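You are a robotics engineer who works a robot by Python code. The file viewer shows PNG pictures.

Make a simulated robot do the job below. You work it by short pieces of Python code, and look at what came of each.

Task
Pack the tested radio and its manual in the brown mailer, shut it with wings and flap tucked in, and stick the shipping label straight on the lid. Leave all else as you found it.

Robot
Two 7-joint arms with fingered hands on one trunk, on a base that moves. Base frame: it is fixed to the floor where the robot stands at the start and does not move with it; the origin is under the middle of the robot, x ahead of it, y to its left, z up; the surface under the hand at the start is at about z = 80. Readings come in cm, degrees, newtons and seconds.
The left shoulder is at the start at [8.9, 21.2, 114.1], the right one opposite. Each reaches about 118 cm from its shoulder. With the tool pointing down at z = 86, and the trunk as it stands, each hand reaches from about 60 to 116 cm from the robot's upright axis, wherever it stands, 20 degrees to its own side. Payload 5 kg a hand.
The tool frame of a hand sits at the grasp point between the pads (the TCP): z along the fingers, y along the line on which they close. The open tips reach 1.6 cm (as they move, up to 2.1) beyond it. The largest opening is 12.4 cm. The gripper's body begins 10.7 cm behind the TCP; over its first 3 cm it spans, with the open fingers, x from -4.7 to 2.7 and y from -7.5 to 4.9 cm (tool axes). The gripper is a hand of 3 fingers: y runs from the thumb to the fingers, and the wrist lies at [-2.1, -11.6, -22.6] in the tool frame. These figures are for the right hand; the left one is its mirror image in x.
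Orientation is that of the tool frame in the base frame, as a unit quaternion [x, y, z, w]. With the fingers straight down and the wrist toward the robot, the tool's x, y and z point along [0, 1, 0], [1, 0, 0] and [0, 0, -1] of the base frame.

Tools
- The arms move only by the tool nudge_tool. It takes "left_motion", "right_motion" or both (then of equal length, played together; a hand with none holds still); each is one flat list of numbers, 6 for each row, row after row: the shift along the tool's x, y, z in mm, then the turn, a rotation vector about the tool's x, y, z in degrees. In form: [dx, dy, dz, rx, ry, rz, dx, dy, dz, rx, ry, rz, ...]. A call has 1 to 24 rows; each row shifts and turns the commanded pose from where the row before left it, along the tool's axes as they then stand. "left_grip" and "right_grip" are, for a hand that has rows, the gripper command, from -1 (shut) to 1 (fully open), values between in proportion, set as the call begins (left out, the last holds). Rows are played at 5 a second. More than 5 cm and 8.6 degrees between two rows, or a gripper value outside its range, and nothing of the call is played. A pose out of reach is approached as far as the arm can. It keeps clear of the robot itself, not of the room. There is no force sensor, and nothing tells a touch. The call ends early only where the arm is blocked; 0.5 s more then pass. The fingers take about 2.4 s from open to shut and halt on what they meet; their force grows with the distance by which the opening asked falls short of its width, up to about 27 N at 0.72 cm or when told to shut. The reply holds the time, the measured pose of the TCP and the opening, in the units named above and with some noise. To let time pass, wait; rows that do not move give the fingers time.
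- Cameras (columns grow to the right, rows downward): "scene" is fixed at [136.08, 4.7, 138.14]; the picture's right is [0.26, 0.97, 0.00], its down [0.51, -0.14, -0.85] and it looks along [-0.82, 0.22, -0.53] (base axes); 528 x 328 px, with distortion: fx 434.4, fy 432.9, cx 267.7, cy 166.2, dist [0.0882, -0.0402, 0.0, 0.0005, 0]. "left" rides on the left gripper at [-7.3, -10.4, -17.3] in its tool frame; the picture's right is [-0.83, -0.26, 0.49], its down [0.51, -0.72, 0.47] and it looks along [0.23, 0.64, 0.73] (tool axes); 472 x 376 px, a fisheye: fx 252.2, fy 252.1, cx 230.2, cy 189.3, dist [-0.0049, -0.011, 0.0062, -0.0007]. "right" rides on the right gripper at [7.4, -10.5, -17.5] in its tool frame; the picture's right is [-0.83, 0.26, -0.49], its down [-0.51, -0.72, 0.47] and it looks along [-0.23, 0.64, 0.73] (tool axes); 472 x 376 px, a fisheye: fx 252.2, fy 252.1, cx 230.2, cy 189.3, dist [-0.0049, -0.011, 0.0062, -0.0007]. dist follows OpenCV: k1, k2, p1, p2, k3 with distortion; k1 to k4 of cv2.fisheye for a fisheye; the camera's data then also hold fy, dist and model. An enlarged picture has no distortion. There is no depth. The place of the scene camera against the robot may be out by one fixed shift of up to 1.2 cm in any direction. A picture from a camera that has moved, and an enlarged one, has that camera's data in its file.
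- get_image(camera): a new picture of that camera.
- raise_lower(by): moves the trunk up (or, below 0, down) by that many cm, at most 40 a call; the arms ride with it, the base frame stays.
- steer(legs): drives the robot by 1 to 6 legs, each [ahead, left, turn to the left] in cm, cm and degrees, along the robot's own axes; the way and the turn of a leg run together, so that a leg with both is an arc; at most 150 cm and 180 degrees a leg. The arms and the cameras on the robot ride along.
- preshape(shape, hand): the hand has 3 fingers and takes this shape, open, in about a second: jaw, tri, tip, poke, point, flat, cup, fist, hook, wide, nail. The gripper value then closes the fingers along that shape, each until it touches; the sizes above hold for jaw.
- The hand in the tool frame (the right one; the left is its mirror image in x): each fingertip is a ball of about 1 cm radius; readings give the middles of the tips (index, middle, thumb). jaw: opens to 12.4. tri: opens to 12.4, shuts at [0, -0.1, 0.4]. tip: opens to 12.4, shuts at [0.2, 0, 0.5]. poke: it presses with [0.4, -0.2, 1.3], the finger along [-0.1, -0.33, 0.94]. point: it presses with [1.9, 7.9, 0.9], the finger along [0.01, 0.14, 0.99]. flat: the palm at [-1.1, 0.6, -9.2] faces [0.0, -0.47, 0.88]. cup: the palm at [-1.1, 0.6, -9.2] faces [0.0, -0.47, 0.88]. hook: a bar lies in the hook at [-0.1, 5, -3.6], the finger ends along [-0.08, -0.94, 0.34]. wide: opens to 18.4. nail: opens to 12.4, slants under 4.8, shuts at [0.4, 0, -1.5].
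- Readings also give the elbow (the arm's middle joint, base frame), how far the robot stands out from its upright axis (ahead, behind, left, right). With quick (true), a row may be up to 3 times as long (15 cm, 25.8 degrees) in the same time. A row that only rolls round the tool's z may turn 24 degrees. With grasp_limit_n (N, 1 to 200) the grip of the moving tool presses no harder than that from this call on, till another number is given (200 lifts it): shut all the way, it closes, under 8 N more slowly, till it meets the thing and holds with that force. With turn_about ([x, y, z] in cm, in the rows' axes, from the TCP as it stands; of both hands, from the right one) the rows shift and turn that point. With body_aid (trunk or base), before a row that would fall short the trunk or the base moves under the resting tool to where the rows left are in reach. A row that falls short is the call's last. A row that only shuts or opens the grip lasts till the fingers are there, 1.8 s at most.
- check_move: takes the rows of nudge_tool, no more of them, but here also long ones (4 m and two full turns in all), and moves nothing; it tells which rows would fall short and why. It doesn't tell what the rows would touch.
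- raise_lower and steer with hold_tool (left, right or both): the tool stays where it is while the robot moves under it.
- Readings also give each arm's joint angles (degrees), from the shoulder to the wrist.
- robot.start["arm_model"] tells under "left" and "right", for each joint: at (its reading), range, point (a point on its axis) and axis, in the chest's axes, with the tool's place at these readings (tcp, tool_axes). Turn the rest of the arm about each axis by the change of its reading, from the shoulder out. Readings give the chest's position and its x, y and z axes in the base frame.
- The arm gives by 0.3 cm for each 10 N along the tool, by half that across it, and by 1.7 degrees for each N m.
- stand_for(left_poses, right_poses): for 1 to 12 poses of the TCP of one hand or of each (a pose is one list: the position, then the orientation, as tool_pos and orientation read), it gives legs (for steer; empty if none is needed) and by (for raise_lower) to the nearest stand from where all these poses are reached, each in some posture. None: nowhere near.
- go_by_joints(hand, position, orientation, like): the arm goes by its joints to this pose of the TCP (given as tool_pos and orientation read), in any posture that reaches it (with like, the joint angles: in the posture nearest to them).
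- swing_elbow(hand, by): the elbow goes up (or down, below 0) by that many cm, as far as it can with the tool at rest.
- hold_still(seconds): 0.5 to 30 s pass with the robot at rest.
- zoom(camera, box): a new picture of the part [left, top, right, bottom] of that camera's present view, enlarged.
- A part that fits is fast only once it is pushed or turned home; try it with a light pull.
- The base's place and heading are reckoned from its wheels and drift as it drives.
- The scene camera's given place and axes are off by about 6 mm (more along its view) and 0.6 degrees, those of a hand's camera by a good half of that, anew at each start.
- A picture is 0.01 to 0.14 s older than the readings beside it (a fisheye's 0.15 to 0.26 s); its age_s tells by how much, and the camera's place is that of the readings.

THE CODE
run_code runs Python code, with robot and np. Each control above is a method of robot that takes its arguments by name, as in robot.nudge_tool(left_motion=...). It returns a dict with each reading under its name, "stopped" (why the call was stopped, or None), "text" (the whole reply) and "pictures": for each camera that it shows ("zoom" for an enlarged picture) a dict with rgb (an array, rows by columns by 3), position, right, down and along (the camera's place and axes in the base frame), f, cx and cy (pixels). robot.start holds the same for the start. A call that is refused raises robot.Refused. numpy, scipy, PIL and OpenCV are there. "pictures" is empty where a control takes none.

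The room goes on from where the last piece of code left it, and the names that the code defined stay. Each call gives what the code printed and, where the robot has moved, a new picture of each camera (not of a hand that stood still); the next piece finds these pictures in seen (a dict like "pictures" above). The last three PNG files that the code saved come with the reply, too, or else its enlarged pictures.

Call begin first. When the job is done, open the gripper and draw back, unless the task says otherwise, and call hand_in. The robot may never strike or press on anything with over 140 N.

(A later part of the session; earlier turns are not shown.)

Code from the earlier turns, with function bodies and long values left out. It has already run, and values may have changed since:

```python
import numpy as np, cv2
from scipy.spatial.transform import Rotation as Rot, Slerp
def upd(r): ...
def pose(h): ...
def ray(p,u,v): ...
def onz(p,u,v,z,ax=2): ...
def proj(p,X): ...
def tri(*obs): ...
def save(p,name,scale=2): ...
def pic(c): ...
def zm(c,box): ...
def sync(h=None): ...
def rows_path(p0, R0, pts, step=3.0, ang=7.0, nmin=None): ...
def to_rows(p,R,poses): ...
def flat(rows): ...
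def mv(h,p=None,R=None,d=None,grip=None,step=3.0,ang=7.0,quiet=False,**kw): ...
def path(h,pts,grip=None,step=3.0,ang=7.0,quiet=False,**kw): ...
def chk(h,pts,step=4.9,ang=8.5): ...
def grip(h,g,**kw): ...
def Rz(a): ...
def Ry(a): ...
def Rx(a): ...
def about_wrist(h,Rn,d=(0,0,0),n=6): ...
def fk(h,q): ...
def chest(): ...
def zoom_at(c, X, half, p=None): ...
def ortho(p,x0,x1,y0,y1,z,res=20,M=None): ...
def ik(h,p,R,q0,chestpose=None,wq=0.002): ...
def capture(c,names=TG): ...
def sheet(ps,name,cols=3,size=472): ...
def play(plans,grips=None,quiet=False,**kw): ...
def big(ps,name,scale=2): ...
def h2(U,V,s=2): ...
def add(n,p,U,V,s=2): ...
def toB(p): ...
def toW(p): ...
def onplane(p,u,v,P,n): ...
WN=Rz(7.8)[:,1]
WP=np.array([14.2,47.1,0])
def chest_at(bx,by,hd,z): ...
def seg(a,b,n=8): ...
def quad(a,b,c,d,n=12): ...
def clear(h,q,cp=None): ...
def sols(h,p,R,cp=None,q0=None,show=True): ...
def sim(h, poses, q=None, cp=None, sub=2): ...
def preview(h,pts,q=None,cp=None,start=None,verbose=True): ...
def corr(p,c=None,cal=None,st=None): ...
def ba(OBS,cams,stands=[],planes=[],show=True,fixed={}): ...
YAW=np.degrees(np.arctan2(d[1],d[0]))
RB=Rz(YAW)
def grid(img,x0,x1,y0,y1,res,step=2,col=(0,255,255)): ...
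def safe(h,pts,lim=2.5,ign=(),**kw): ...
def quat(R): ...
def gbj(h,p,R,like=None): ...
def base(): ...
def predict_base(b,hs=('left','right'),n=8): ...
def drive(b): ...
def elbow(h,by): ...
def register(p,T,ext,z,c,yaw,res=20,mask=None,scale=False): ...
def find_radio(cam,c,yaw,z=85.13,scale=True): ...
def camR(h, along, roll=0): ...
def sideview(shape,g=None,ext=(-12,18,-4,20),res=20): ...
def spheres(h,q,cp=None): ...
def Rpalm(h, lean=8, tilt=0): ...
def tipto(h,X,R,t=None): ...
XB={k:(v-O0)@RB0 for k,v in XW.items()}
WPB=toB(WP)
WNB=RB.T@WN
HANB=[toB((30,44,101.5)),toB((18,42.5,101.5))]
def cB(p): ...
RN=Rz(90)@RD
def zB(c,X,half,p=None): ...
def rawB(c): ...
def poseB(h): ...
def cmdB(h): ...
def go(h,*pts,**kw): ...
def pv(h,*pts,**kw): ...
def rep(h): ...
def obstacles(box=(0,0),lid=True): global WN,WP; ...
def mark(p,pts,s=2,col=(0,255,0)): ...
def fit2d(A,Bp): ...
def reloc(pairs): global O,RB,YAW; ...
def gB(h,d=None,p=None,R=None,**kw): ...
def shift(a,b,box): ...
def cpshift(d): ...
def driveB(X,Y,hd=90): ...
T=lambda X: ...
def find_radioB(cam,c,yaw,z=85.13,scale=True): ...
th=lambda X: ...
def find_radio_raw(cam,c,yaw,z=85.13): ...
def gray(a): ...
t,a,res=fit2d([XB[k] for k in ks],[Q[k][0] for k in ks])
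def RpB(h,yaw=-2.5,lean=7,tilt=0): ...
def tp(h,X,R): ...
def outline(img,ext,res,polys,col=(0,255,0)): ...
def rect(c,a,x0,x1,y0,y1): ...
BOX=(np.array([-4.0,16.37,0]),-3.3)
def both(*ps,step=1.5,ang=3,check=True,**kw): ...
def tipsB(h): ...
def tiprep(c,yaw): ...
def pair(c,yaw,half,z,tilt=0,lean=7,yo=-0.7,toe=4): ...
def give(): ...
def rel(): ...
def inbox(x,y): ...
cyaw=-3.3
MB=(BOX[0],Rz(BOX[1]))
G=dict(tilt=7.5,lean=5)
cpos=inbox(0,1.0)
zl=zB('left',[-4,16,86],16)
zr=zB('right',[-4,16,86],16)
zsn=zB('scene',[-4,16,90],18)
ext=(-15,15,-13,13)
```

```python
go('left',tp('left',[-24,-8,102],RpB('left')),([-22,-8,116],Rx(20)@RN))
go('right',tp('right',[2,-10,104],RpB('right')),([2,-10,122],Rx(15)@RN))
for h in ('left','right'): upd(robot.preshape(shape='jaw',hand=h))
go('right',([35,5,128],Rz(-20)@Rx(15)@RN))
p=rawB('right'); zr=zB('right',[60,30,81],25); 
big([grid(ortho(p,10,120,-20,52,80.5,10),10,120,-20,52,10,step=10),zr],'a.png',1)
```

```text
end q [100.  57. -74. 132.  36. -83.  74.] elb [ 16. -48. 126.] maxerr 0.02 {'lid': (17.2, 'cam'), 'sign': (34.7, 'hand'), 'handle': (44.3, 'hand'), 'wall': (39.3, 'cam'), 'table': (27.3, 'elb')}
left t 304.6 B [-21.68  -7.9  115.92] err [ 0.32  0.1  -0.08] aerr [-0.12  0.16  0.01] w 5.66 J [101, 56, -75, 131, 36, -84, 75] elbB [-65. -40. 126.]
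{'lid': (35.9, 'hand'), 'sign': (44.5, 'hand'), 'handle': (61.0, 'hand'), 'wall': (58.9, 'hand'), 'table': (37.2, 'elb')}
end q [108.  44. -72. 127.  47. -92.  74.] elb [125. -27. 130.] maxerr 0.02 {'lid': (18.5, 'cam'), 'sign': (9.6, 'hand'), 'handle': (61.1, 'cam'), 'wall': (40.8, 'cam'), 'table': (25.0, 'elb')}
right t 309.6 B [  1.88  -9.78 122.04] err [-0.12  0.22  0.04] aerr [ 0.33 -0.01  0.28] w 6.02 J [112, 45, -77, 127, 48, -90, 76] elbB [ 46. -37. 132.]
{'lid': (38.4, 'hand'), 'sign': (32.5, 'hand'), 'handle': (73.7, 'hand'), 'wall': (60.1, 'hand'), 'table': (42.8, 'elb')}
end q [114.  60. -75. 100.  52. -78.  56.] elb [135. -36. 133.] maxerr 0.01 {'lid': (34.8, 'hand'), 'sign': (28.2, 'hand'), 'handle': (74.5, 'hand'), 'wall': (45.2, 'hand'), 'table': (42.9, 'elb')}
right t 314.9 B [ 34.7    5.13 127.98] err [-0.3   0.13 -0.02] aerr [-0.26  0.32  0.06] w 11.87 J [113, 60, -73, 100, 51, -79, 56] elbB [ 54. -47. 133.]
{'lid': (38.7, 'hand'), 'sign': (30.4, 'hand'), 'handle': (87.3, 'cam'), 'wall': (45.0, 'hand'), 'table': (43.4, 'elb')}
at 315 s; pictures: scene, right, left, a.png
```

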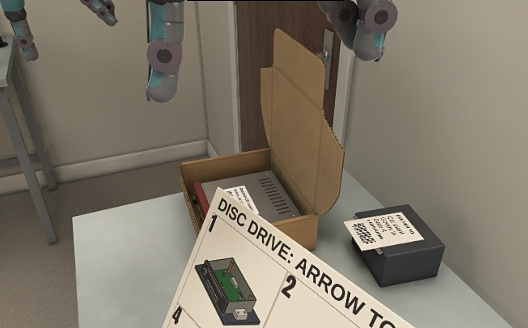

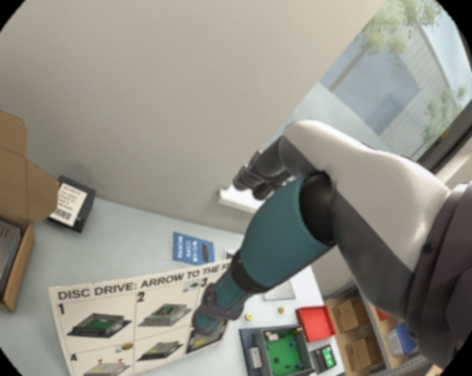

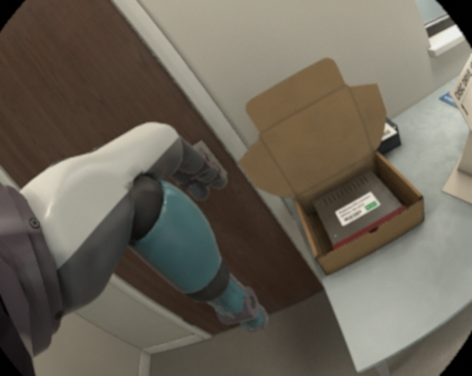

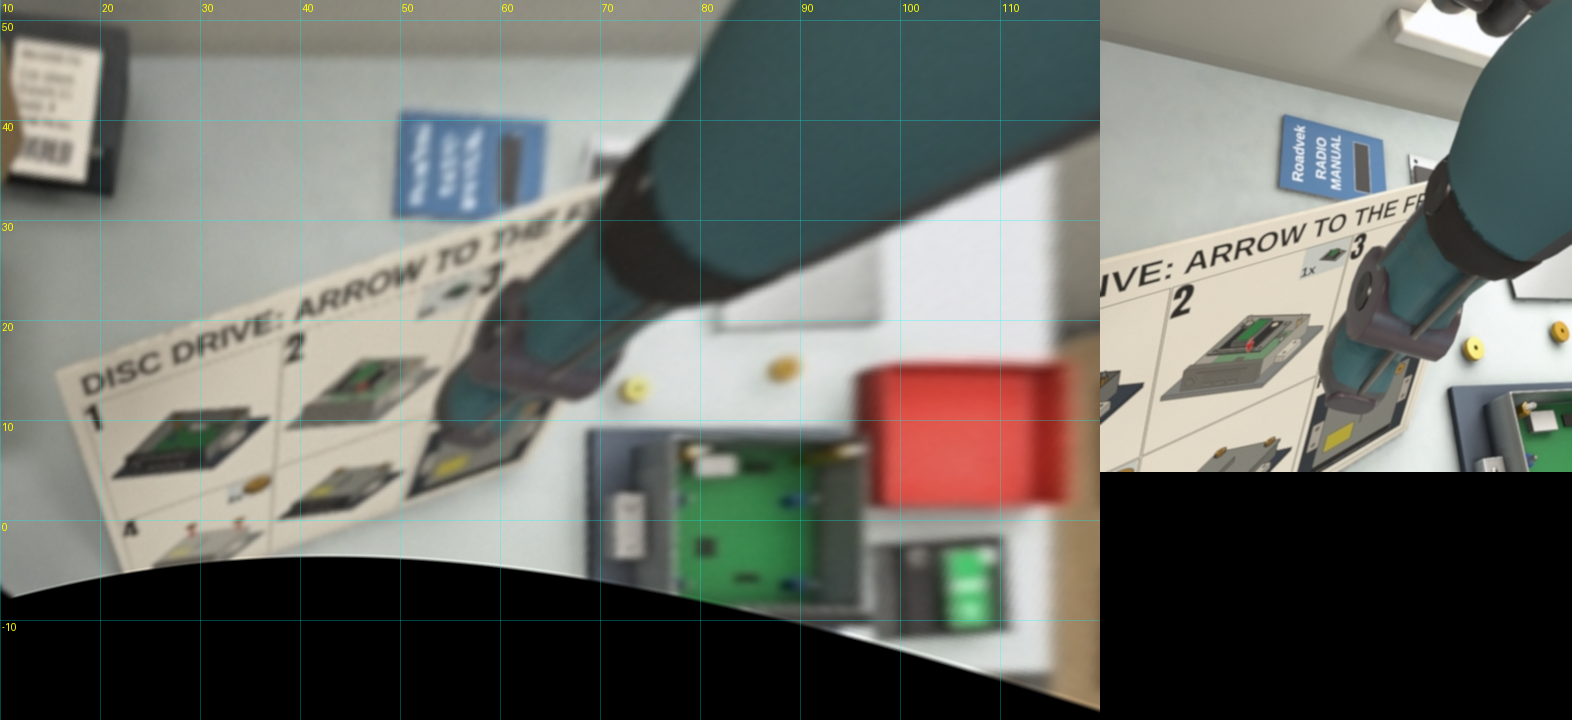

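```python
go('left',([-18,-8,126],Rx(20)@RN))
go('right',([14,-6,128],Rx(20)@RN))
for b in [(35,-72,90),(78,-66,90)]:
    w=toW([b[0],b[1],0]); wv=predict_base([w[0],w[1],YAW+b[2]],n=10)
    if min(v[0] for v in wv.values())<6: break
    driveB(*b)
rep('left');rep('right')
```

```text
end q [110.  50. -70. 128.  45. -91.  73.] elb [ 19. -43. 131.] maxerr 0.01 {'lid': (36.6, 'hand'), 'sign': (45.1, 'hand'), 'handle': (62.3, 'hand'), 'wall': (59.0, 'hand'), 'table': (38.2, 'elb')}
left t 318.6 B [-17.58  -7.81 125.95] err [ 0.42  0.19 -0.05] aerr [-0.37  0.04  0.1 ] w 11.7 J [110, 49, -71, 128, 45, -92, 73] elbB [-62. -36. 131.]
{'lid': (39.2, 'hand'), 'sign': (46.7, 'hand'), 'handle': (66.6, 'hand'), 'wall': (58.9, 'hand'), 'table': (42.0, 'elb')}
end q [113.  58. -72. 124.  51. -80.  63.] elb [134. -34. 133.] maxerr 0.01 {'lid': (37.3, 'hand'), 'sign': (30.5, 'hand'), 'handle': (80.9, 'hand'), 'wall': (46.7, 'hand'), 'table': (43.3, 'elb')}
right t 320.8 B [ 13.78  -5.89 127.97] err [-0.22  0.11 -0.03] aerr [ 0.08 -0.16 -0.27] w 11.87 J [113, 58, -72, 124, 51, -80, 64] elbB [ 54. -45. 133.]
{'lid': (38.9, 'hand'), 'sign': (32.6, 'hand'), 'handle': (80.7, 'hand'), 'wall': (57.1, 'hand'), 'table': (43.4, 'elb')}
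{'leftlid': (36.7, 'hand'), 'leftsign': (29.7, 'hand'), 'lefthandle': (66.5, 'hand'), 'leftwall': (54.8, 'hand'), 'lefttable': (41.8, 'elb'), 'rightlid': (38.9, 'hand'), 'rightsign': (32.0, 'hand'), 'righthandle': (80.7, 'hand'), 'rightwall': (52.1, 'hand'), 'righttable': (43.4, 'elb')}
base [120.39 -64.3   98.1 ] [79.8, 26.0, 63.6, 68.3]
{'leftlid': (38.9, 'hand'), 'leftsign': (30.1, 'hand'), 'lefthandle': (77.8, 'elb'), 'leftwall': (48.8, 'hand'), 'lefttable': (41.9, 'elb'), 'rightlid': (56.1, 'hand'), 'rightsign': (35.1, 'hand'), 'righthandle': (108.5, 'hand'), 'rightwall': (46.0, 'hand'), 'righttable': (43.4, 'elb')}
base [162.15 -50.74  97.8 ] [79.9, 26.0, 63.6, 68.2]
left t 330.6 B [ 67.     3.16 125.91] err [0. 0. 0.] aerr [0. 0. 0.] w 11.7 J [110, 49, -70, 128, 46, -92, 73] elbB [ 24. -26. 131.]
right t 330.6 B [ 98.54   5.96 128.01] err [0. 0. 0.] aerr [0. 0. 0.] w 11.87 J [113, 58, -72, 124, 51, -80, 64] elbB [139. -32. 133.]
at 331 s; pictures: scene, right, left
```

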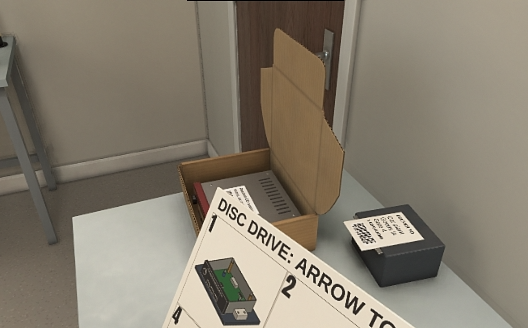

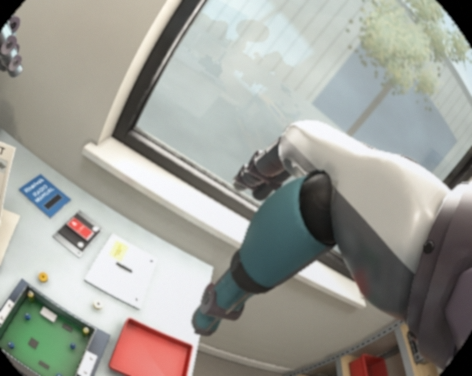

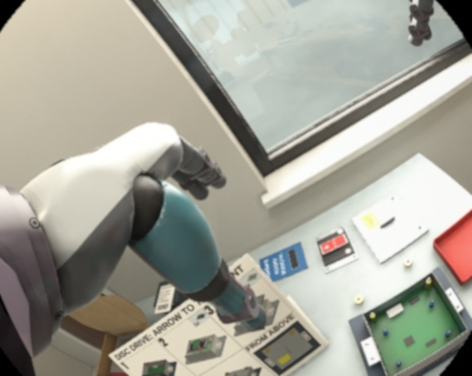

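```python
go('right',([88,8,124],Rz(25)@Rx(5)@RN))
m1=zB('left',[57,35,81],10); m2=zB('right',[57,35,81],10)
s1=zB('left',[60,22,94],24); s2=zB('right',[60,22,94],24)
big([m1,m2],'a.png',2); big([s1,s2],'b.png',2)
```

```text
end q [113.  46. -74. 110.  71. -74.  40.] elb [209.  -3. 133.] maxerr 0.03 {'lid': (77.1, 'hand'), 'sign': (36.6, 'hand'), 'handle': (132.4, 'hand'), 'wall': (40.7, 'hand'), 'table': (43.4, 'elb')}
right t 334.4 B [ 87.89   7.82 123.85] err [-0.11 -0.18 -0.15] aerr [-0.07 -0.09  0.35] w 11.87 J [113, 46, -73, 110, 71, -74, 40] elbB [132. -24. 132.]
{'lid': (77.1, 'hand'), 'sign': (36.6, 'hand'), 'handle': (132.4, 'hand'), 'wall': (40.9, 'hand'), 'table': (43.1, 'elb')}
at 335 s; pictures: scene, right, a.png, b.png
```

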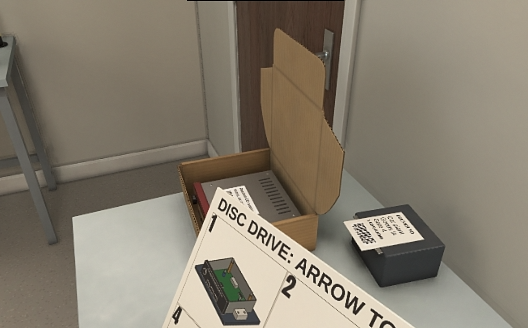

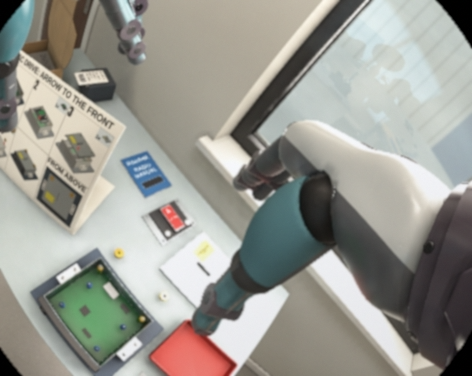

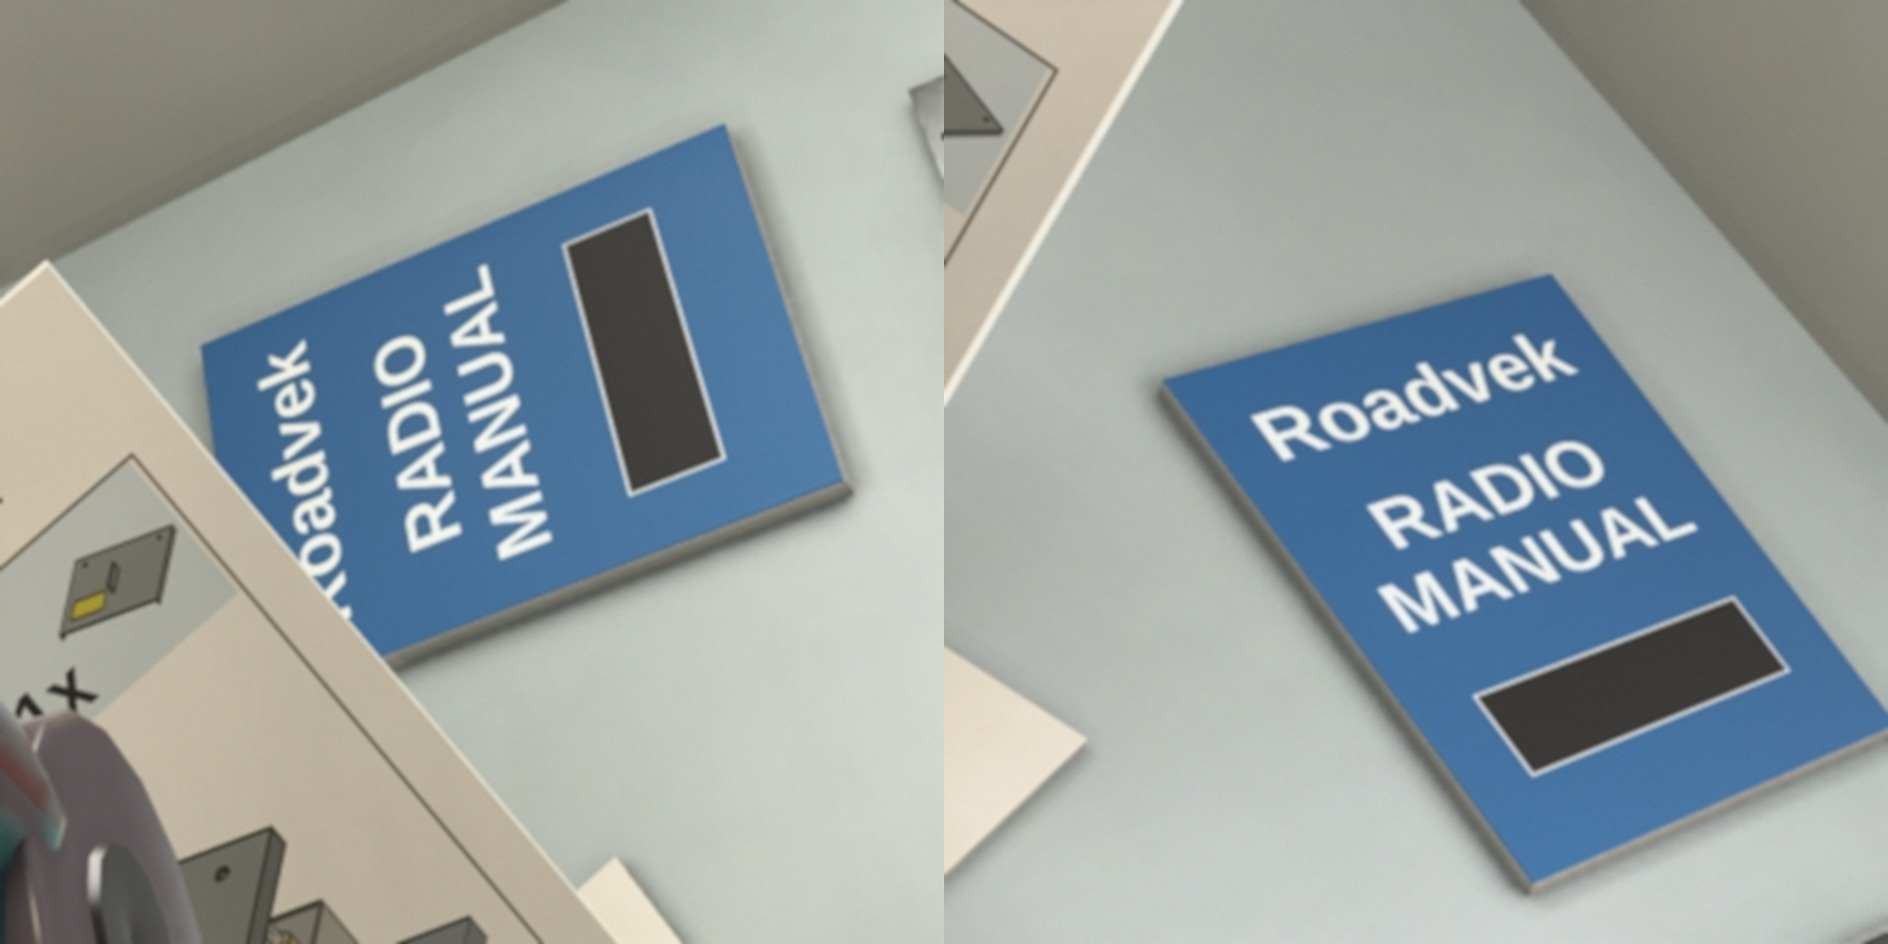

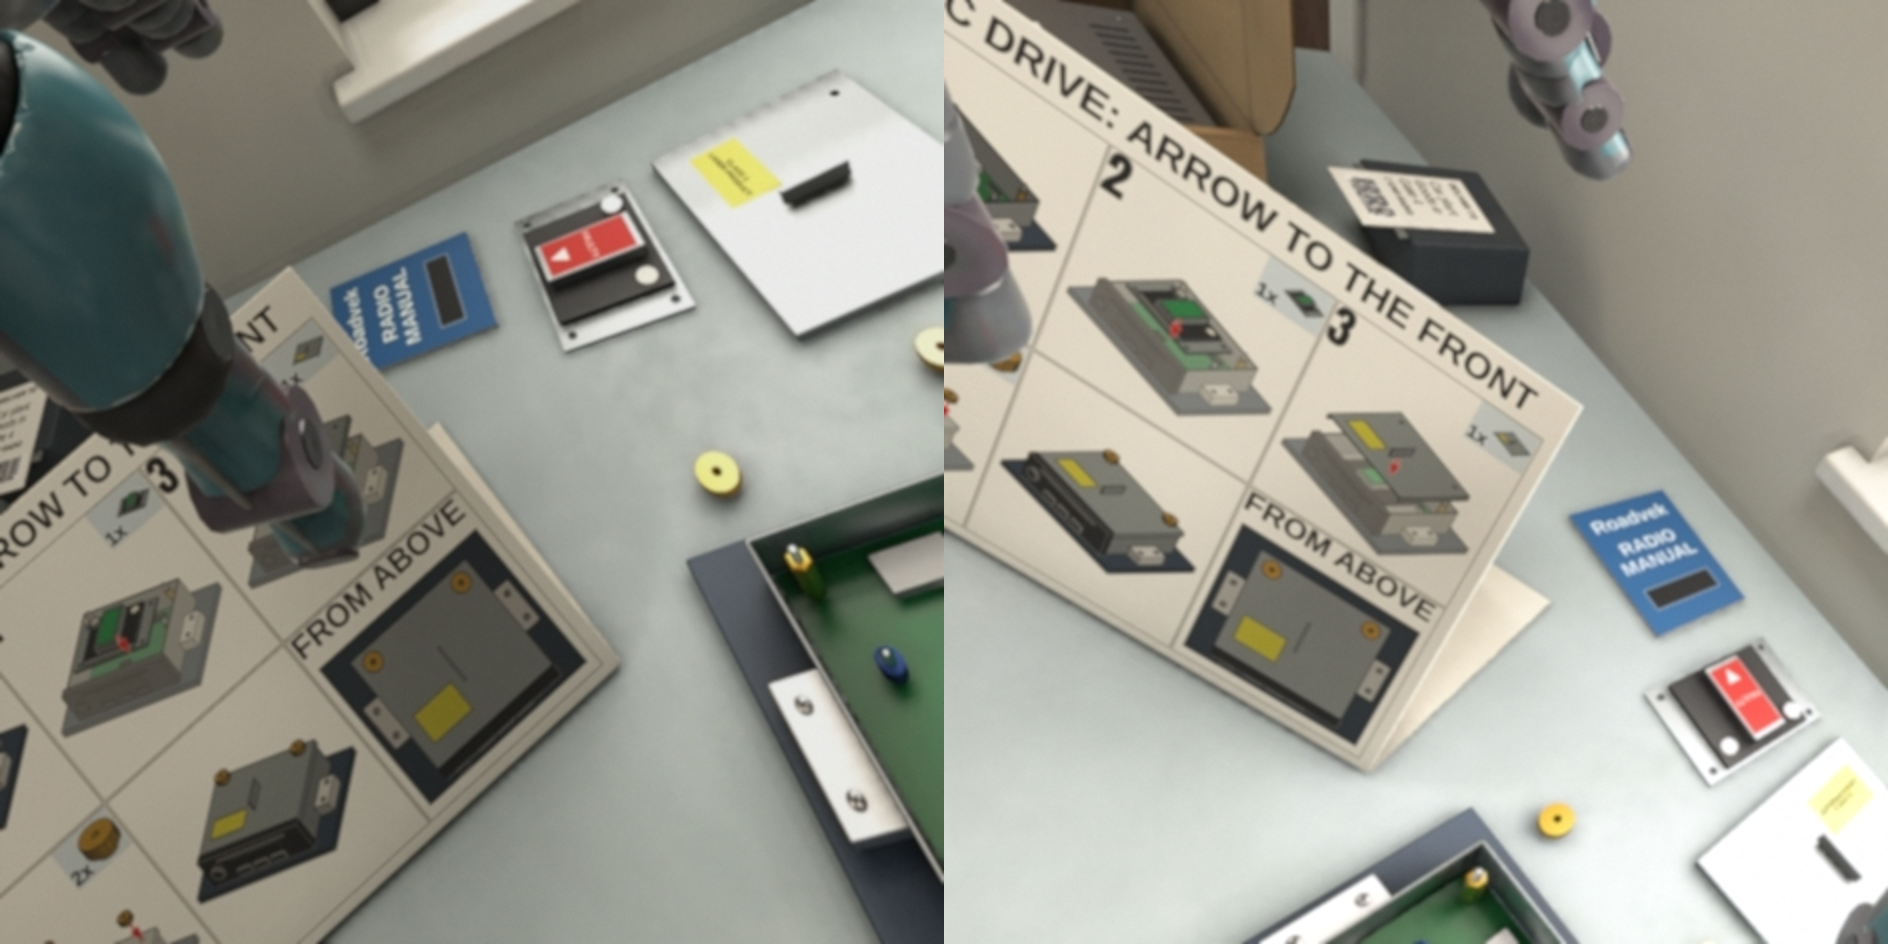

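```python
print('signTR',tri((s1,*h2(290,266)),(s2,*h2(639,407))),'signBR',tri((s1,*h2(620,664)),(s2,*h2(423,770))),'base',tri((m1,*h2(616,857)),(m2,*h2(144,741))))
print('sill',tri((s1,*h2(337,97)),(s2,*h2(874,460))))
print('man BL',tri((m1,*h2(201,346)),(m2,*h2(607,273))),'FR',tri((m1,*h2(843,479)),(m2,*h2(588,883))),'FRbot',tri((m1,*h2(853,492)),(m2,*h2(585,894))))
for z in (80.6,):
    print([onz(m1,*h2(*uv),z) for uv in [(201,346),(724,124),(843,479)]],[onz(m2,*h2(*uv),z) for uv in [(607,273),(218,381),(588,883)]])
A=onz(m1,*h2(843,479),80.6); print([ (t,np.round(proj(m1,A-[0,0,t])[0]*2+.5,1)) for t in (0.3,0.4,0.5,0.6)])
print('label',[onz(s2,*h2(*uv),87.7) for uv in [(384,167),(551,233)]],XB['lNF'],XB['lFB'])
```

```text
signTR (array([ 59.81,  20.32, 106.54]), array([0.11, 0.11])) signBR (array([64.83,  5.92, 81.41]), array([0.22, 0.22])) base (array([57.94, 24.64, 79.36]), array([0.17, 0.17]))
sill (array([63.75, 43.31, 98.39]), array([0.65, 0.65]))
man BL (array([50.93, 42.56, 78.97]), array([0.19, 0.19])) FR (array([65.51, 30.32, 79.81]), array([0.13, 0.13])) FRbot (array([65.47, 30.51, 79.05]), array([0.16, 0.16]))
[array([51.7 , 40.83, 80.6 ]), array([66.35, 39.94, 80.6 ]), array([65.7 , 29.61, 80.6 ])] [array([51.71, 41.49, 80.6 ]), array([51.  , 31.03, 80.6 ]), array([65.7 , 29.98, 80.6 ])]
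[(0.3, array([848.4, 486.3])), (0.4, array([850.2, 488.7])), (0.5, array([852. , 491.1])), (0.6, array([853.7, 493.5]))]
label [array([13.03, 30.95, 87.7 ]), array([22.3 , 41.06, 87.7 ])] [11.83 29.68 87.61] [20.94 39.85 87.77]
at 335 s; pictures: none, as the robot has not moved
```

```python
O=toW([1.3,1.0,0])
MAN=(np.array([57.4,34.5,0]),-4.0)
SIGNB=[np.array(p) for p in [(25.3,-9.3,80.5),(63.5,4.9,80.5),(58.5,19.3,106.5),(18.2,5.3,106.3)]]
def obstacles(box=(0,0),lid=True):
    global WP,WN
    o={}; b=np.array([box[0],box[1],0])
    if lid: o['lid']=np.concatenate([quad(*[toW(b+p) for p in [(-11.6,10,89),(11.6,10,89),(11.6,10,116.2),(-11.6,10,116.2)]]),quad(*[toW(b+p) for p in [(-19,10,93),(19,10,93),(19,10,107),(-19,10,107)]])])
    o['sign']=quad(*[toW(p) for p in SIGNB],24); o['handle']=seg(*[toW(p) for p in HANB]); WP=toW(WPB); WN=RB@WNB
    o['sill']=quad(*[toW(p) for p in [(61,44.5,92),(160,44.5,92),(160,44.5,98),(61,44.5,98)]],30)
    o['fixture']=quad(*[toW(p) for p in [(68,-10,89),(115,-10,89),(115,14,89),(68,14,89)]],12)
    return o
OB=obstacles(BOX[0][:2])
w=toW([75,-52,0]); predict_base([w[0],w[1],YAW+112])
driveB(75,-52,112); rep('left'); rep('right')
pv('right',([66,26,118],Rz(45)@RN),([57.4,34.5,95],Rz(45)@RN),([57.4,34.5,82.3],Rz(45)@RN),([56,34,82.3],Rz(90)@RN))
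```

```text
{'leftlid': (40.4, 'hand'), 'leftsign': (28.1, 'hand'), 'lefthandle': (89.4, 'elb'), 'leftsill': (54.3, 'hand'), 'leftfixture': (44.5, 'hand'), 'leftwall': (44.4, 'hand'), 'lefttable': (41.8, 'elb'), 'rightlid': (46.4, 'hand'), 'rightsign': (25.4, 'hand'), 'righthandle': (99.4, 'hand'), 'rightsill': (42.1, 'hand'), 'rightfixture': (34.8, 'elb'), 'rightwall': (29.6, 'hand'), 'righttable': (43.1, 'elb')}
base [157.16 -36.8  119.9 ] [82.6, 26.0, 63.8, 61.7]
left t 340.2 B [ 38.32   7.12 125.93] err [0. 0. 0.] aerr [0. 0. 0.] w 11.7 J [110, 49, -70, 128, 46, -92, 73] elbB [  9. -35. 131.]
right t 340.2 B [ 55.99  19.32 123.82] err [0. 0. 0.] aerr [0. 0. 0.] w 11.87 J [113, 46, -73, 110, 71, -74, 40] elbB [109.   6. 132.]
end q [ 87.  31. -77.  60. 101. -54. -52.] elb [172.  23. 114.] maxerr 0.01 {'lid': (37.5, 'hand'), 'sign': (0.4, 'cam'), 'handle': (90.8, 'hand'), 'sill': (5.5, 'hand'), 'fixture': (11.1, 'fore'), 'wall': (11.2, 'fore'), 'table': (9.4, 'hand')}
at 340 s; pictures: scene, right, left
```

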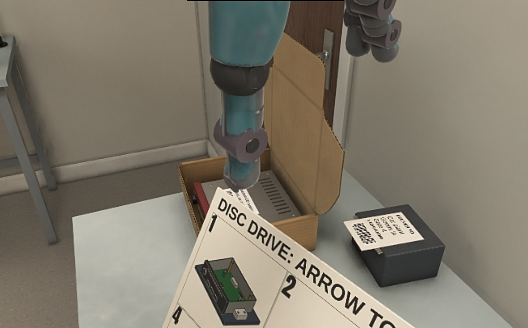

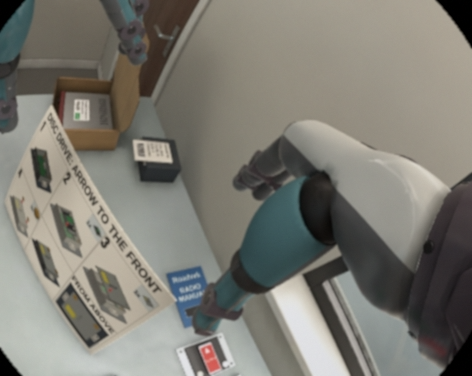

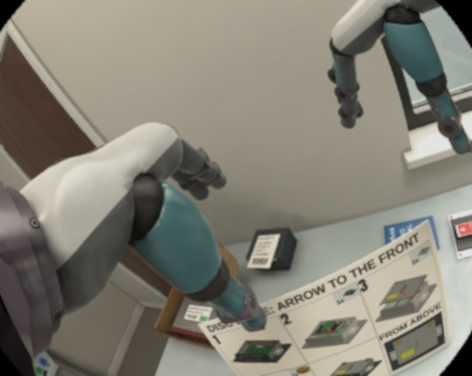

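```python
MT=ortho(m2,-6.5,6.5,-4.8,4.8,80.6,20,(np.array([58.7,35.5,0]),Rz(-4)))
print(register(m1,MT[:,60:],(-3.5,6.5,-4.8,4.8),80.6,[58.7,35.5,0],-4,scale=True))
R65=Rz(65)@RN
go('right',([66,30,120],R65),([63,35,106],R65),([59,35,96],R65),grip=0.1)
mz=zB('right',[57,35,81],11); sz=zB('right',[60,20,98],14)
ext=(44,74,22,48)
big([outline(grid(ortho(mz,*ext,80.7,30),*ext,30),ext,30,[rect(*MAN,-7.4,7.4,-5.25,5.25)]),seen['right']['rgb']*0+pic('right')['rgb']],'a.png',1)
```

```text
(array([58.69, 35.  ,  0.  ]), np.float32(-3.4874737), 0.9962195993211264, (np.float32(0.99500376), np.float32(0.99449533)))
end q [ 94.  41. -77.  79.  82. -53.  -9.] elb [180.  25. 120.] maxerr 0.02 {'lid': (40.8, 'hand'), 'sign': (8.3, 'cam'), 'handle': (93.5, 'hand'), 'sill': (9.9, 'hand'), 'fixture': (21.8, 'fore'), 'wall': (13.2, 'hand'), 'table': (23.1, 'hand')}
right t 346.0 B [58.84 34.92 96.07] err [-0.16 -0.08  0.07] aerr [0.1  0.05 0.18] w 6.92 J [94, 41, -76, 79, 82, -53, -9] elbB [106.   6. 119.]
{'lid': (40.9, 'hand'), 'sign': (8.3, 'cam'), 'handle': (93.5, 'hand'), 'sill': (9.9, 'hand'), 'fixture': (21.6, 'fore'), 'wall': (13.2, 'hand'), 'table': (23.0, 'hand')}
at 347 s; pictures: scene, right, a.png
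```

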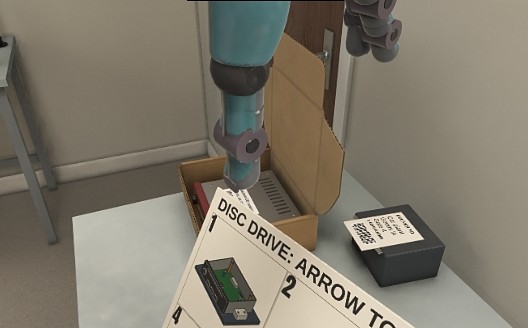

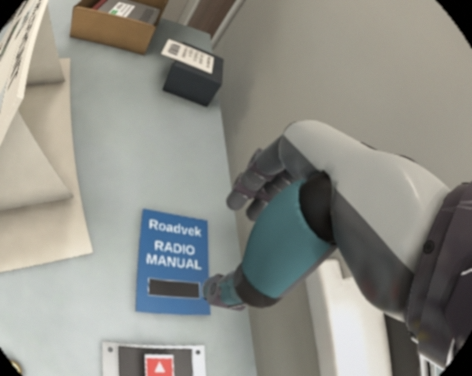

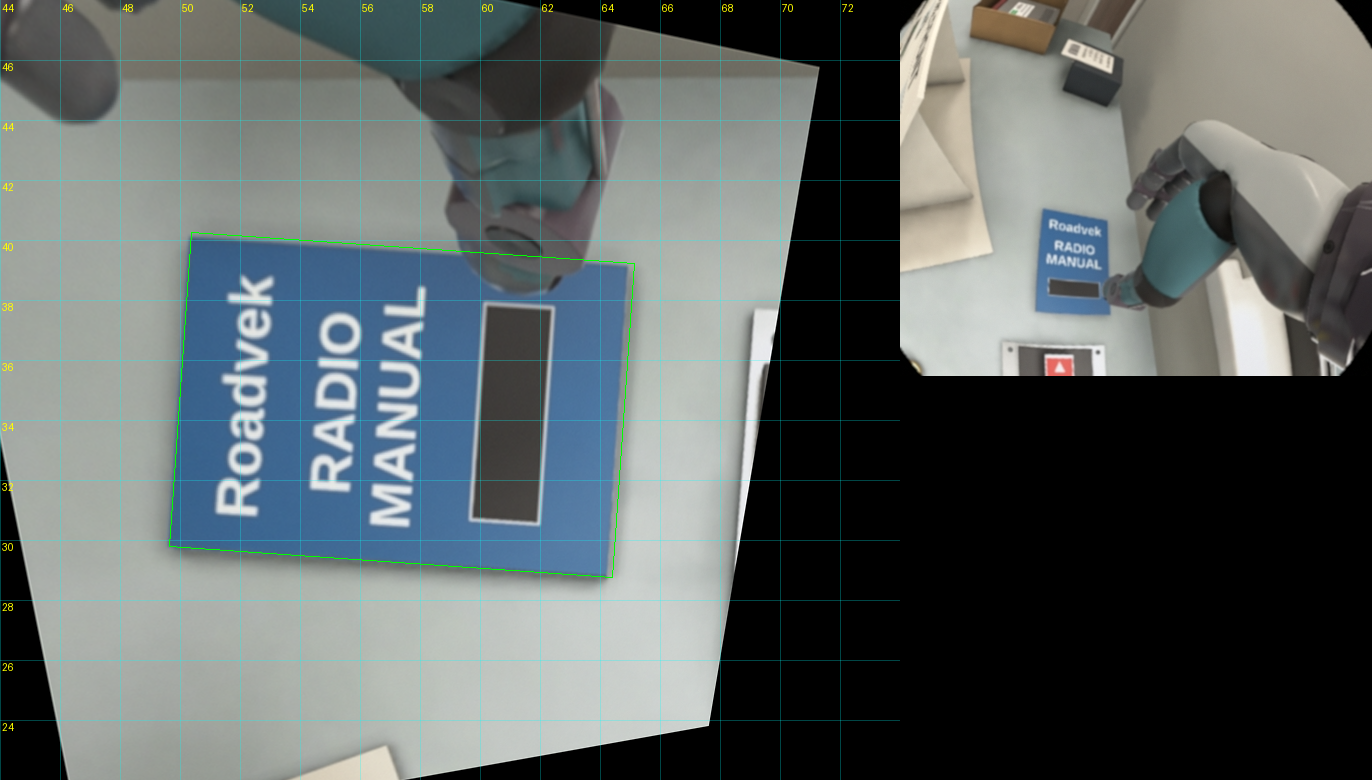

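```python
def Ryaw(a,p=1.5): return Rz(a)@Rx(p)@RN
go('right',([57.3,34.45,84],Ryaw(62)),step=2,ign=('table',))
for z in (82.8,82.4,82.1,81.8,81.5):
    gB('right',p=[57.3,34.45,z],step=0.3,quiet=True); p,R=poseB('right'); print(z,p,np.degrees(Rot.from_matrix(cmdB('right')[1].T@R).as_rotvec()),tipsB('right')[:,2])
mz=zB('right',[57,35,82],9)
```

```text
end q [ 86.  38. -78.  75.  76. -43.  -6.] elb [178.  23. 114.] maxerr 0.0 {'lid': (39.3, 'hand'), 'sign': (4.4, 'cam'), 'handle': (92.2, 'hand'), 'sill': (7.1, 'hand'), 'fixture': (12.4, 'fore'), 'wall': (13.3, 'hand'), 'table': (11.1, 'hand')}
right t 350.9 B [57.22 34.19 84.13] err [-0.08 -0.26  0.13] aerr [-0.05  0.17 -0.19] w 6.92 J [86, 38, -79, 75, 76, -43, -5] elbB [104.   5. 114.]
{'lid': (39.1, 'hand'), 'sign': (4.4, 'cam'), 'handle': (92.0, 'hand'), 'sill': (7.7, 'hand'), 'fixture': (12.4, 'fore'), 'wall': (14.0, 'hand'), 'table': (11.3, 'hand')}
82.8 [57.13 34.43 82.87] [-0.12  0.11  0.19] [82.44 82.5  82.33]
82.4 [57.23 34.27 82.37] [-0.12  0.11  0.19] [81.94 82.   81.83]
82.1 [57.27 34.41 82.3 ] [-0.12  0.11  0.19] [81.87 81.93 81.76]
81.8 [57.23 34.42 82.25] [0.29 0.12 0.19] [81.78 81.85 81.74]
81.5 [57.2  34.37 82.24] [0.48 0.26 0.1 ] [81.76 81.82 81.81]
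at 355 s; pictures: scene, right, 507_zoom.png
```

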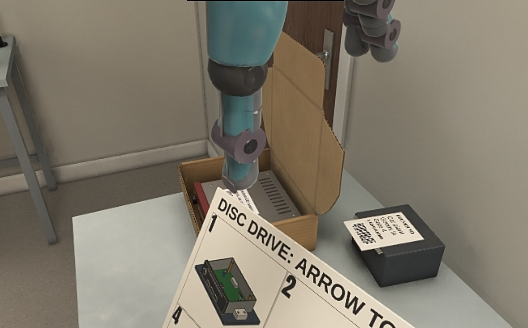

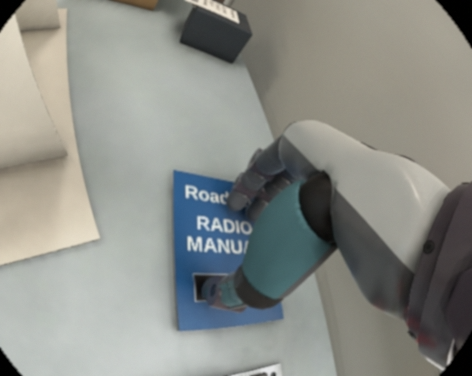

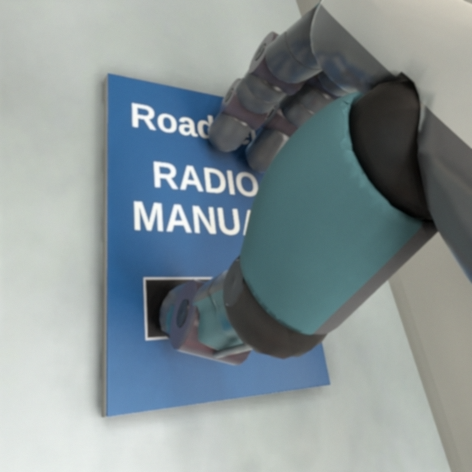

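```python
gB('right',p=[57.3,34.45,81.85],quiet=True)
go('right',([56,34.3,81.85],Ryaw(98)),ang=3,ign=('table',))
go('right',([56,34.3,86],Ryaw(98)),([57,34.5,91],Ryaw(70)),ign=('table',))
mz=zB('right',[56,34.5,81],11)
big([outline(grid(ortho(mz,*ext,80.7,30),*ext,30),ext,30,[rect([56,34.3],32,-7.4,7.4,-5.25,5.25)])],'a.png',1)
```

```text
end q [ 85.  28. -71.  54. 103. -61. -65.] elb [170.  23. 112.] maxerr 0.0 {'lid': (37.8, 'hand'), 'sign': (6.4, 'cam'), 'handle': (91.1, 'hand'), 'sill': (4.3, 'fore'), 'fixture': (10.8, 'fore'), 'wall': (9.2, 'fore'), 'table': (9.0, 'hand')}
right t 360.2 B [55.82 34.26 82.24] err [-0.18 -0.04  0.39] aerr [-0.11  0.14 -0.14] w 6.87 J [85, 28, -72, 54, 103, -60, -64] elbB [ 96.   5. 113.]
{'lid': (37.7, 'hand'), 'sign': (10.9, 'fore'), 'handle': (90.9, 'hand'), 'sill': (4.6, 'hand'), 'fixture': (12.1, 'fore'), 'wall': (9.4, 'fore'), 'table': (9.3, 'hand')}
end q [ 91.  39. -78.  76.  86. -48. -17.] elb [178.  24. 117.] maxerr 0.03 {'lid': (37.8, 'hand'), 'sign': (5.4, 'cam'), 'handle': (90.8, 'hand'), 'sill': (4.5, 'hand'), 'fixture': (13.4, 'fore'), 'wall': (9.2, 'fore'), 'table': (11.0, 'hand')}
right t 362.1 B [56.81 34.36 91.08] err [-0.19 -0.14  0.08] aerr [-0.02  0.22 -0.17] w 6.84 J [91, 39, -78, 76, 86, -48, -16] elbB [105.   6. 117.]
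{'lid': (38.9, 'hand'), 'sign': (5.3, 'cam'), 'handle': (91.6, 'hand'), 'sill': (8.6, 'hand'), 'fixture': (17.9, 'fore'), 'wall': (14.0, 'hand'), 'table': (18.3, 'hand')}
at 362 s; pictures: scene, right, a.png
```

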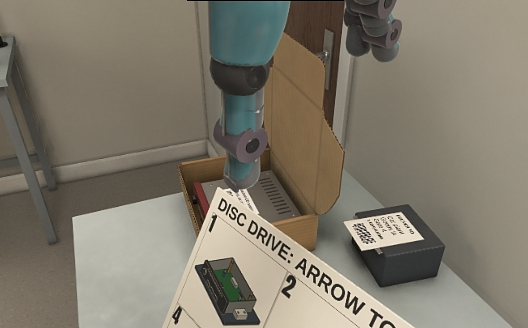

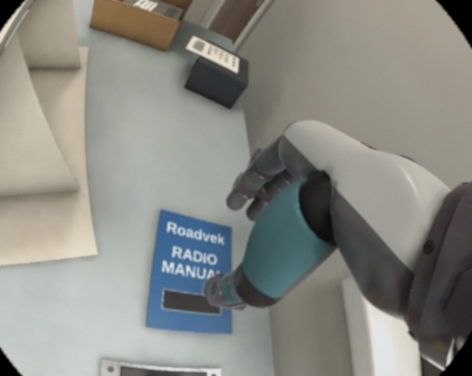

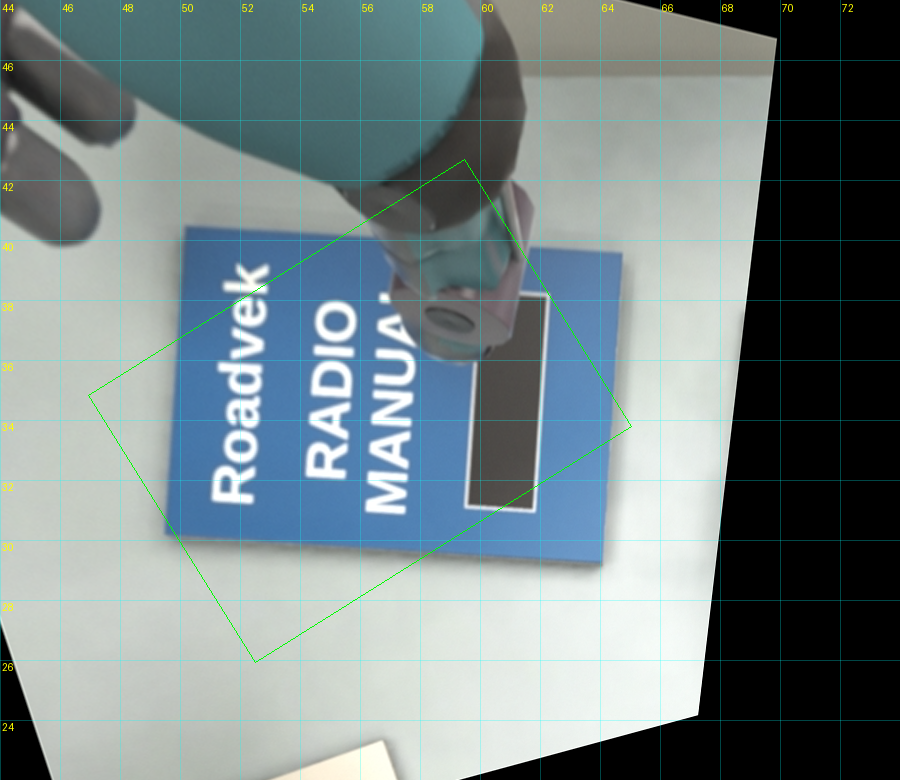

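```python
go('right',([59.6,35.0,86],Ryaw(65)),grip=1,ign=('table',))
upd(robot.hold_still(seconds=1))
go('right',([59.6,35.0,84],Ryaw(45)),([59.6,35.0,83.6],Ryaw(16)),ang=4,ign=('table',))
print((tipsB('right')-[57.1,34.9,0])@Rz(-3.6))
a=pic('right'); b=zB('left',[60,25,98],18)
big([a,b],'a.png',1.6)
```

```text
end q [ 88.  40. -79.  76.  82. -44. -13.] elb [180.  24. 116.] maxerr 0.01 {'lid': (40.3, 'hand'), 'sign': (5.9, 'cam'), 'handle': (92.9, 'hand'), 'sill': (6.2, 'hand'), 'fixture': (14.3, 'fore'), 'wall': (13.3, 'hand'), 'table': (13.1, 'hand')}
right t 365.3 B [59.51 34.93 86.08] err [-0.09 -0.07  0.08] aerr [-0.17  0.19  0.18] w 11.64 J [87, 40, -78, 76, 82, -44, -13] elbB [106.   5. 115.]
{'lid': (41.6, 'hand'), 'sign': (6.8, 'cam'), 'handle': (94.2, 'hand'), 'sill': (6.2, 'hand'), 'fixture': (14.2, 'fore'), 'wall': (13.3, 'hand'), 'table': (13.3, 'hand')}
end q [ 83.  38. -77.  85.  35. -62.  62.] elb [178.  23. 112.] maxerr 0.03 {'lid': (38.2, 'cam'), 'sign': (2.3, 'cam'), 'handle': (93.8, 'cam'), 'sill': (5.8, 'hand'), 'fixture': (10.1, 'fore'), 'wall': (12.9, 'hand'), 'table': (10.7, 'hand')}
Traceback (most recent call last):
  File "code84", line 4, in <module>
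    go('right',([59.6,35.0,84],Ryaw(45)),([59.6,35.0,83.6],Ryaw(16)),ang=4,ign=('table',))
    ~~^^^^^^^^^^^^^^^^^^^^^^^^^^^^^^^^^^^^^^^^^^^^^^^^^^^^^^^^^^^^^^^^^^^^^^^^^^^^^^^^^^^^
  File "code40", line 18, in go
    def go(h,*pts,**kw): return safe(h,[(toW(p),RB@R) for p,R in pts],**kw)
                                ~~~~^^^^^^^^^^^^^^^^^^^^^^^^^^^^^^^^^^^^^^^
  File "code29", line 5, in safe
    if bad: raise RuntimeError('too close '+str(bad))
            ^^^^^^^^^^^^^^^^^^^^^^^^^^^^^^^^^^^^^^^^^
RuntimeError: too close {'sign': (2.3, 'cam')}
at 366 s; pictures: scene, right
```

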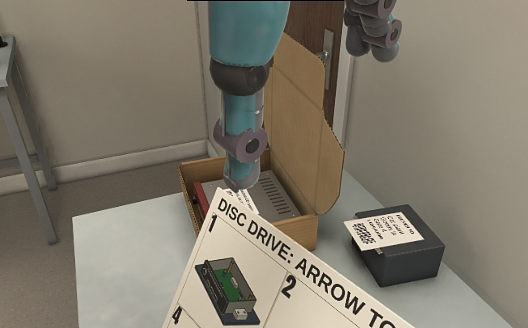

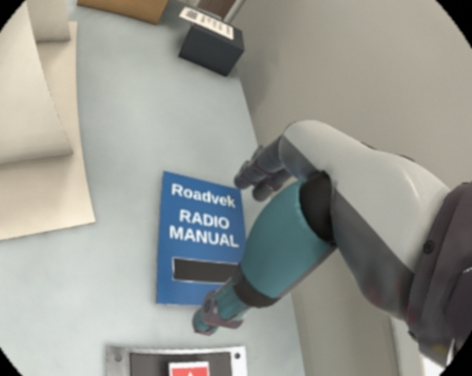

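```python
go('right',([59.6,37.0,83.3],Ryaw(60)),([59.6,37.0,83.1],Ryaw(16)),([59.6,35.0,83.1],Ryaw(16)),ang=4,step=1.5,ign=('table',))
print((tipsB('right')-[57.1,34.9,0])@Rz(-3.6))
a=pic('right'); b=zB('left',[60,25,98],18)
big([a,b],'a.png',1.6)
```

```text
end q [ 83.  37. -78.  84.  35. -61.  62.] elb [178.  23. 112.] maxerr 0.03 {'lid': (38.1, 'cam'), 'sign': (3.5, 'fore'), 'handle': (93.3, 'cam'), 'sill': (3.8, 'hand'), 'fixture': (9.8, 'fore'), 'wall': (10.9, 'hand'), 'table': (10.2, 'hand')}
right t 372.1 B [59.63 34.92 83.3 ] err [ 0.03 -0.08  0.2 ] aerr [-0.    0.37  0.2 ] w 11.55 J [84, 38, -79, 84, 36, -60, 63] elbB [104.   4. 113.]
{'lid': (38.2, 'cam'), 'sign': (3.5, 'fore'), 'handle': (93.8, 'cam'), 'sill': (5.8, 'hand'), 'fixture': (10.1, 'fore'), 'wall': (13.0, 'hand'), 'table': (10.4, 'hand')}
[[-0.59  6.56 83.14]
 [ 1.68  7.48 83.  ]
 [ 4.96 -6.63 82.96]]
at 372 s; pictures: scene, right, a.png
```

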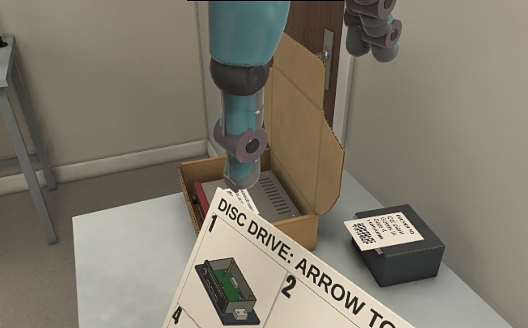

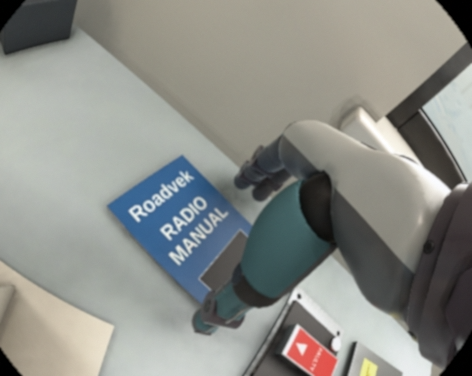

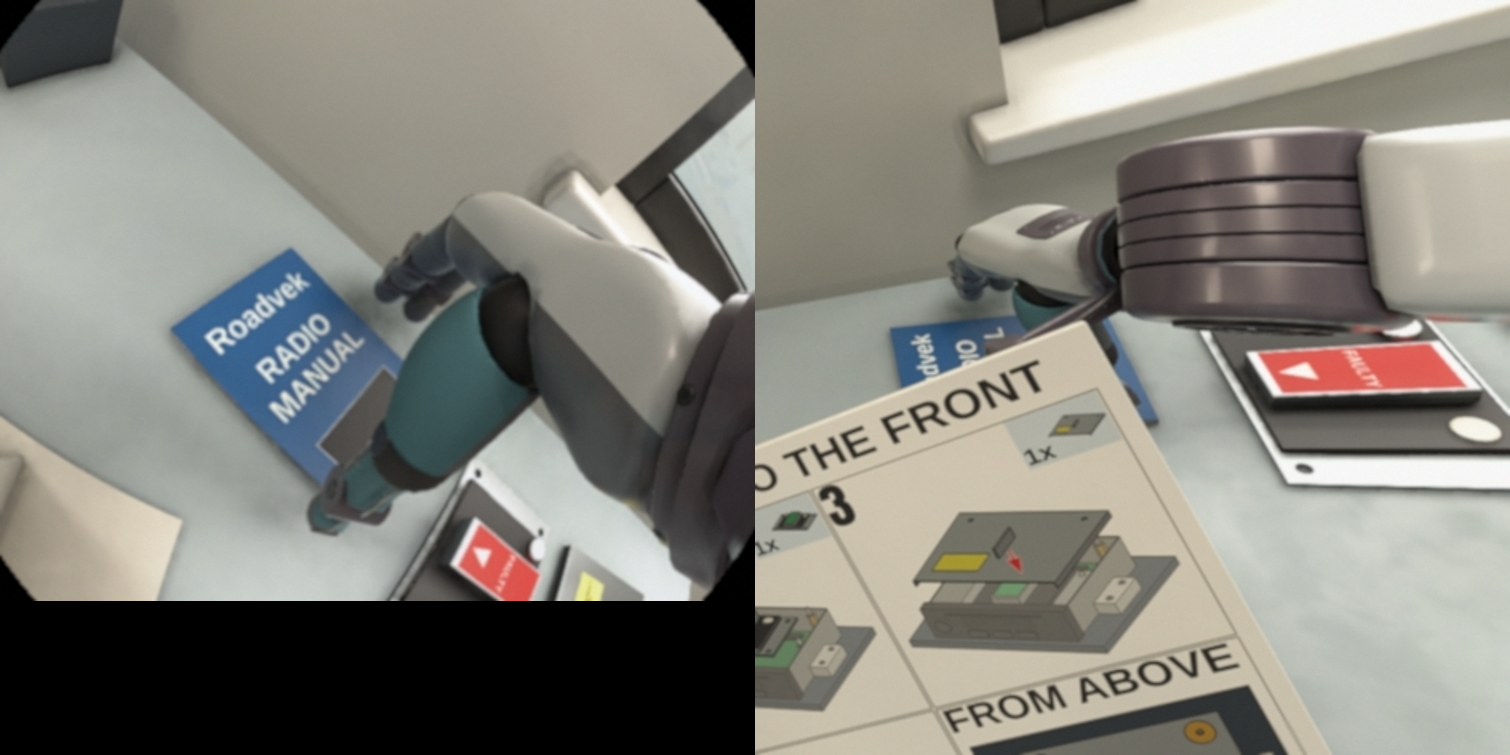

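```python
gB('right',p=[59.6,35.0,81.55],step=0.4); print(tipsB('right')[:,2])
pts=[([59.4,35.2,81.55],Ryaw(26))]
for a in np.linspace(36,96,7):
    t=(a-26)/70; c=np.array([57.1-1.6*t,35.0+0.5*min(1,3*t),81.55])
    pts.append((c+Rz(a-26)@np.array([2.3*(1-0.5*t),0.1,0]),Ryaw(a)))
go('right',*pts,ang=3,lim=2.2,ign=('table',))
a=pic('right')
p=rawB('right'); big([a,grid(ortho(p,*ext,80.7,20),*ext,20)],'a.png',1.5)
```

```text
right t 375.4 B [59.46 34.94 81.69] err [-0.14 -0.06  0.14] aerr [-0.11  0.25  0.2 ] w 11.55 J [83, 37, -79, 83, 35, -59, 63] elbB [104.   4. 112.]
[81.51 81.37 81.36]
end q [ 87.  26. -74.  48. 106. -60. -67.] elb [168.  23. 113.] maxerr 0.02 {'lid': (38.2, 'hand'), 'sign': (3.9, 'cam'), 'handle': (90.6, 'hand'), 'sill': (2.3, 'hand'), 'fixture': (8.9, 'fore'), 'wall': (7.3, 'fore'), 'table': (8.7, 'hand')}
right t 383.0 B [55.5  36.37 81.84] err [-0.3  -0.24  0.29] aerr [-0.13  0.3   0.23] w 10.94 J [87, 26, -73, 48, 105, -60, -66] elbB [ 94.   6. 113.]
{'lid': (37.9, 'hand'), 'sign': (10.9, 'fore'), 'handle': (90.4, 'hand'), 'sill': (2.5, 'hand'), 'fixture': (12.7, 'fore'), 'wall': (7.4, 'fore'), 'table': (8.9, 'hand')}
at 383 s; pictures: scene, right, a.png
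```

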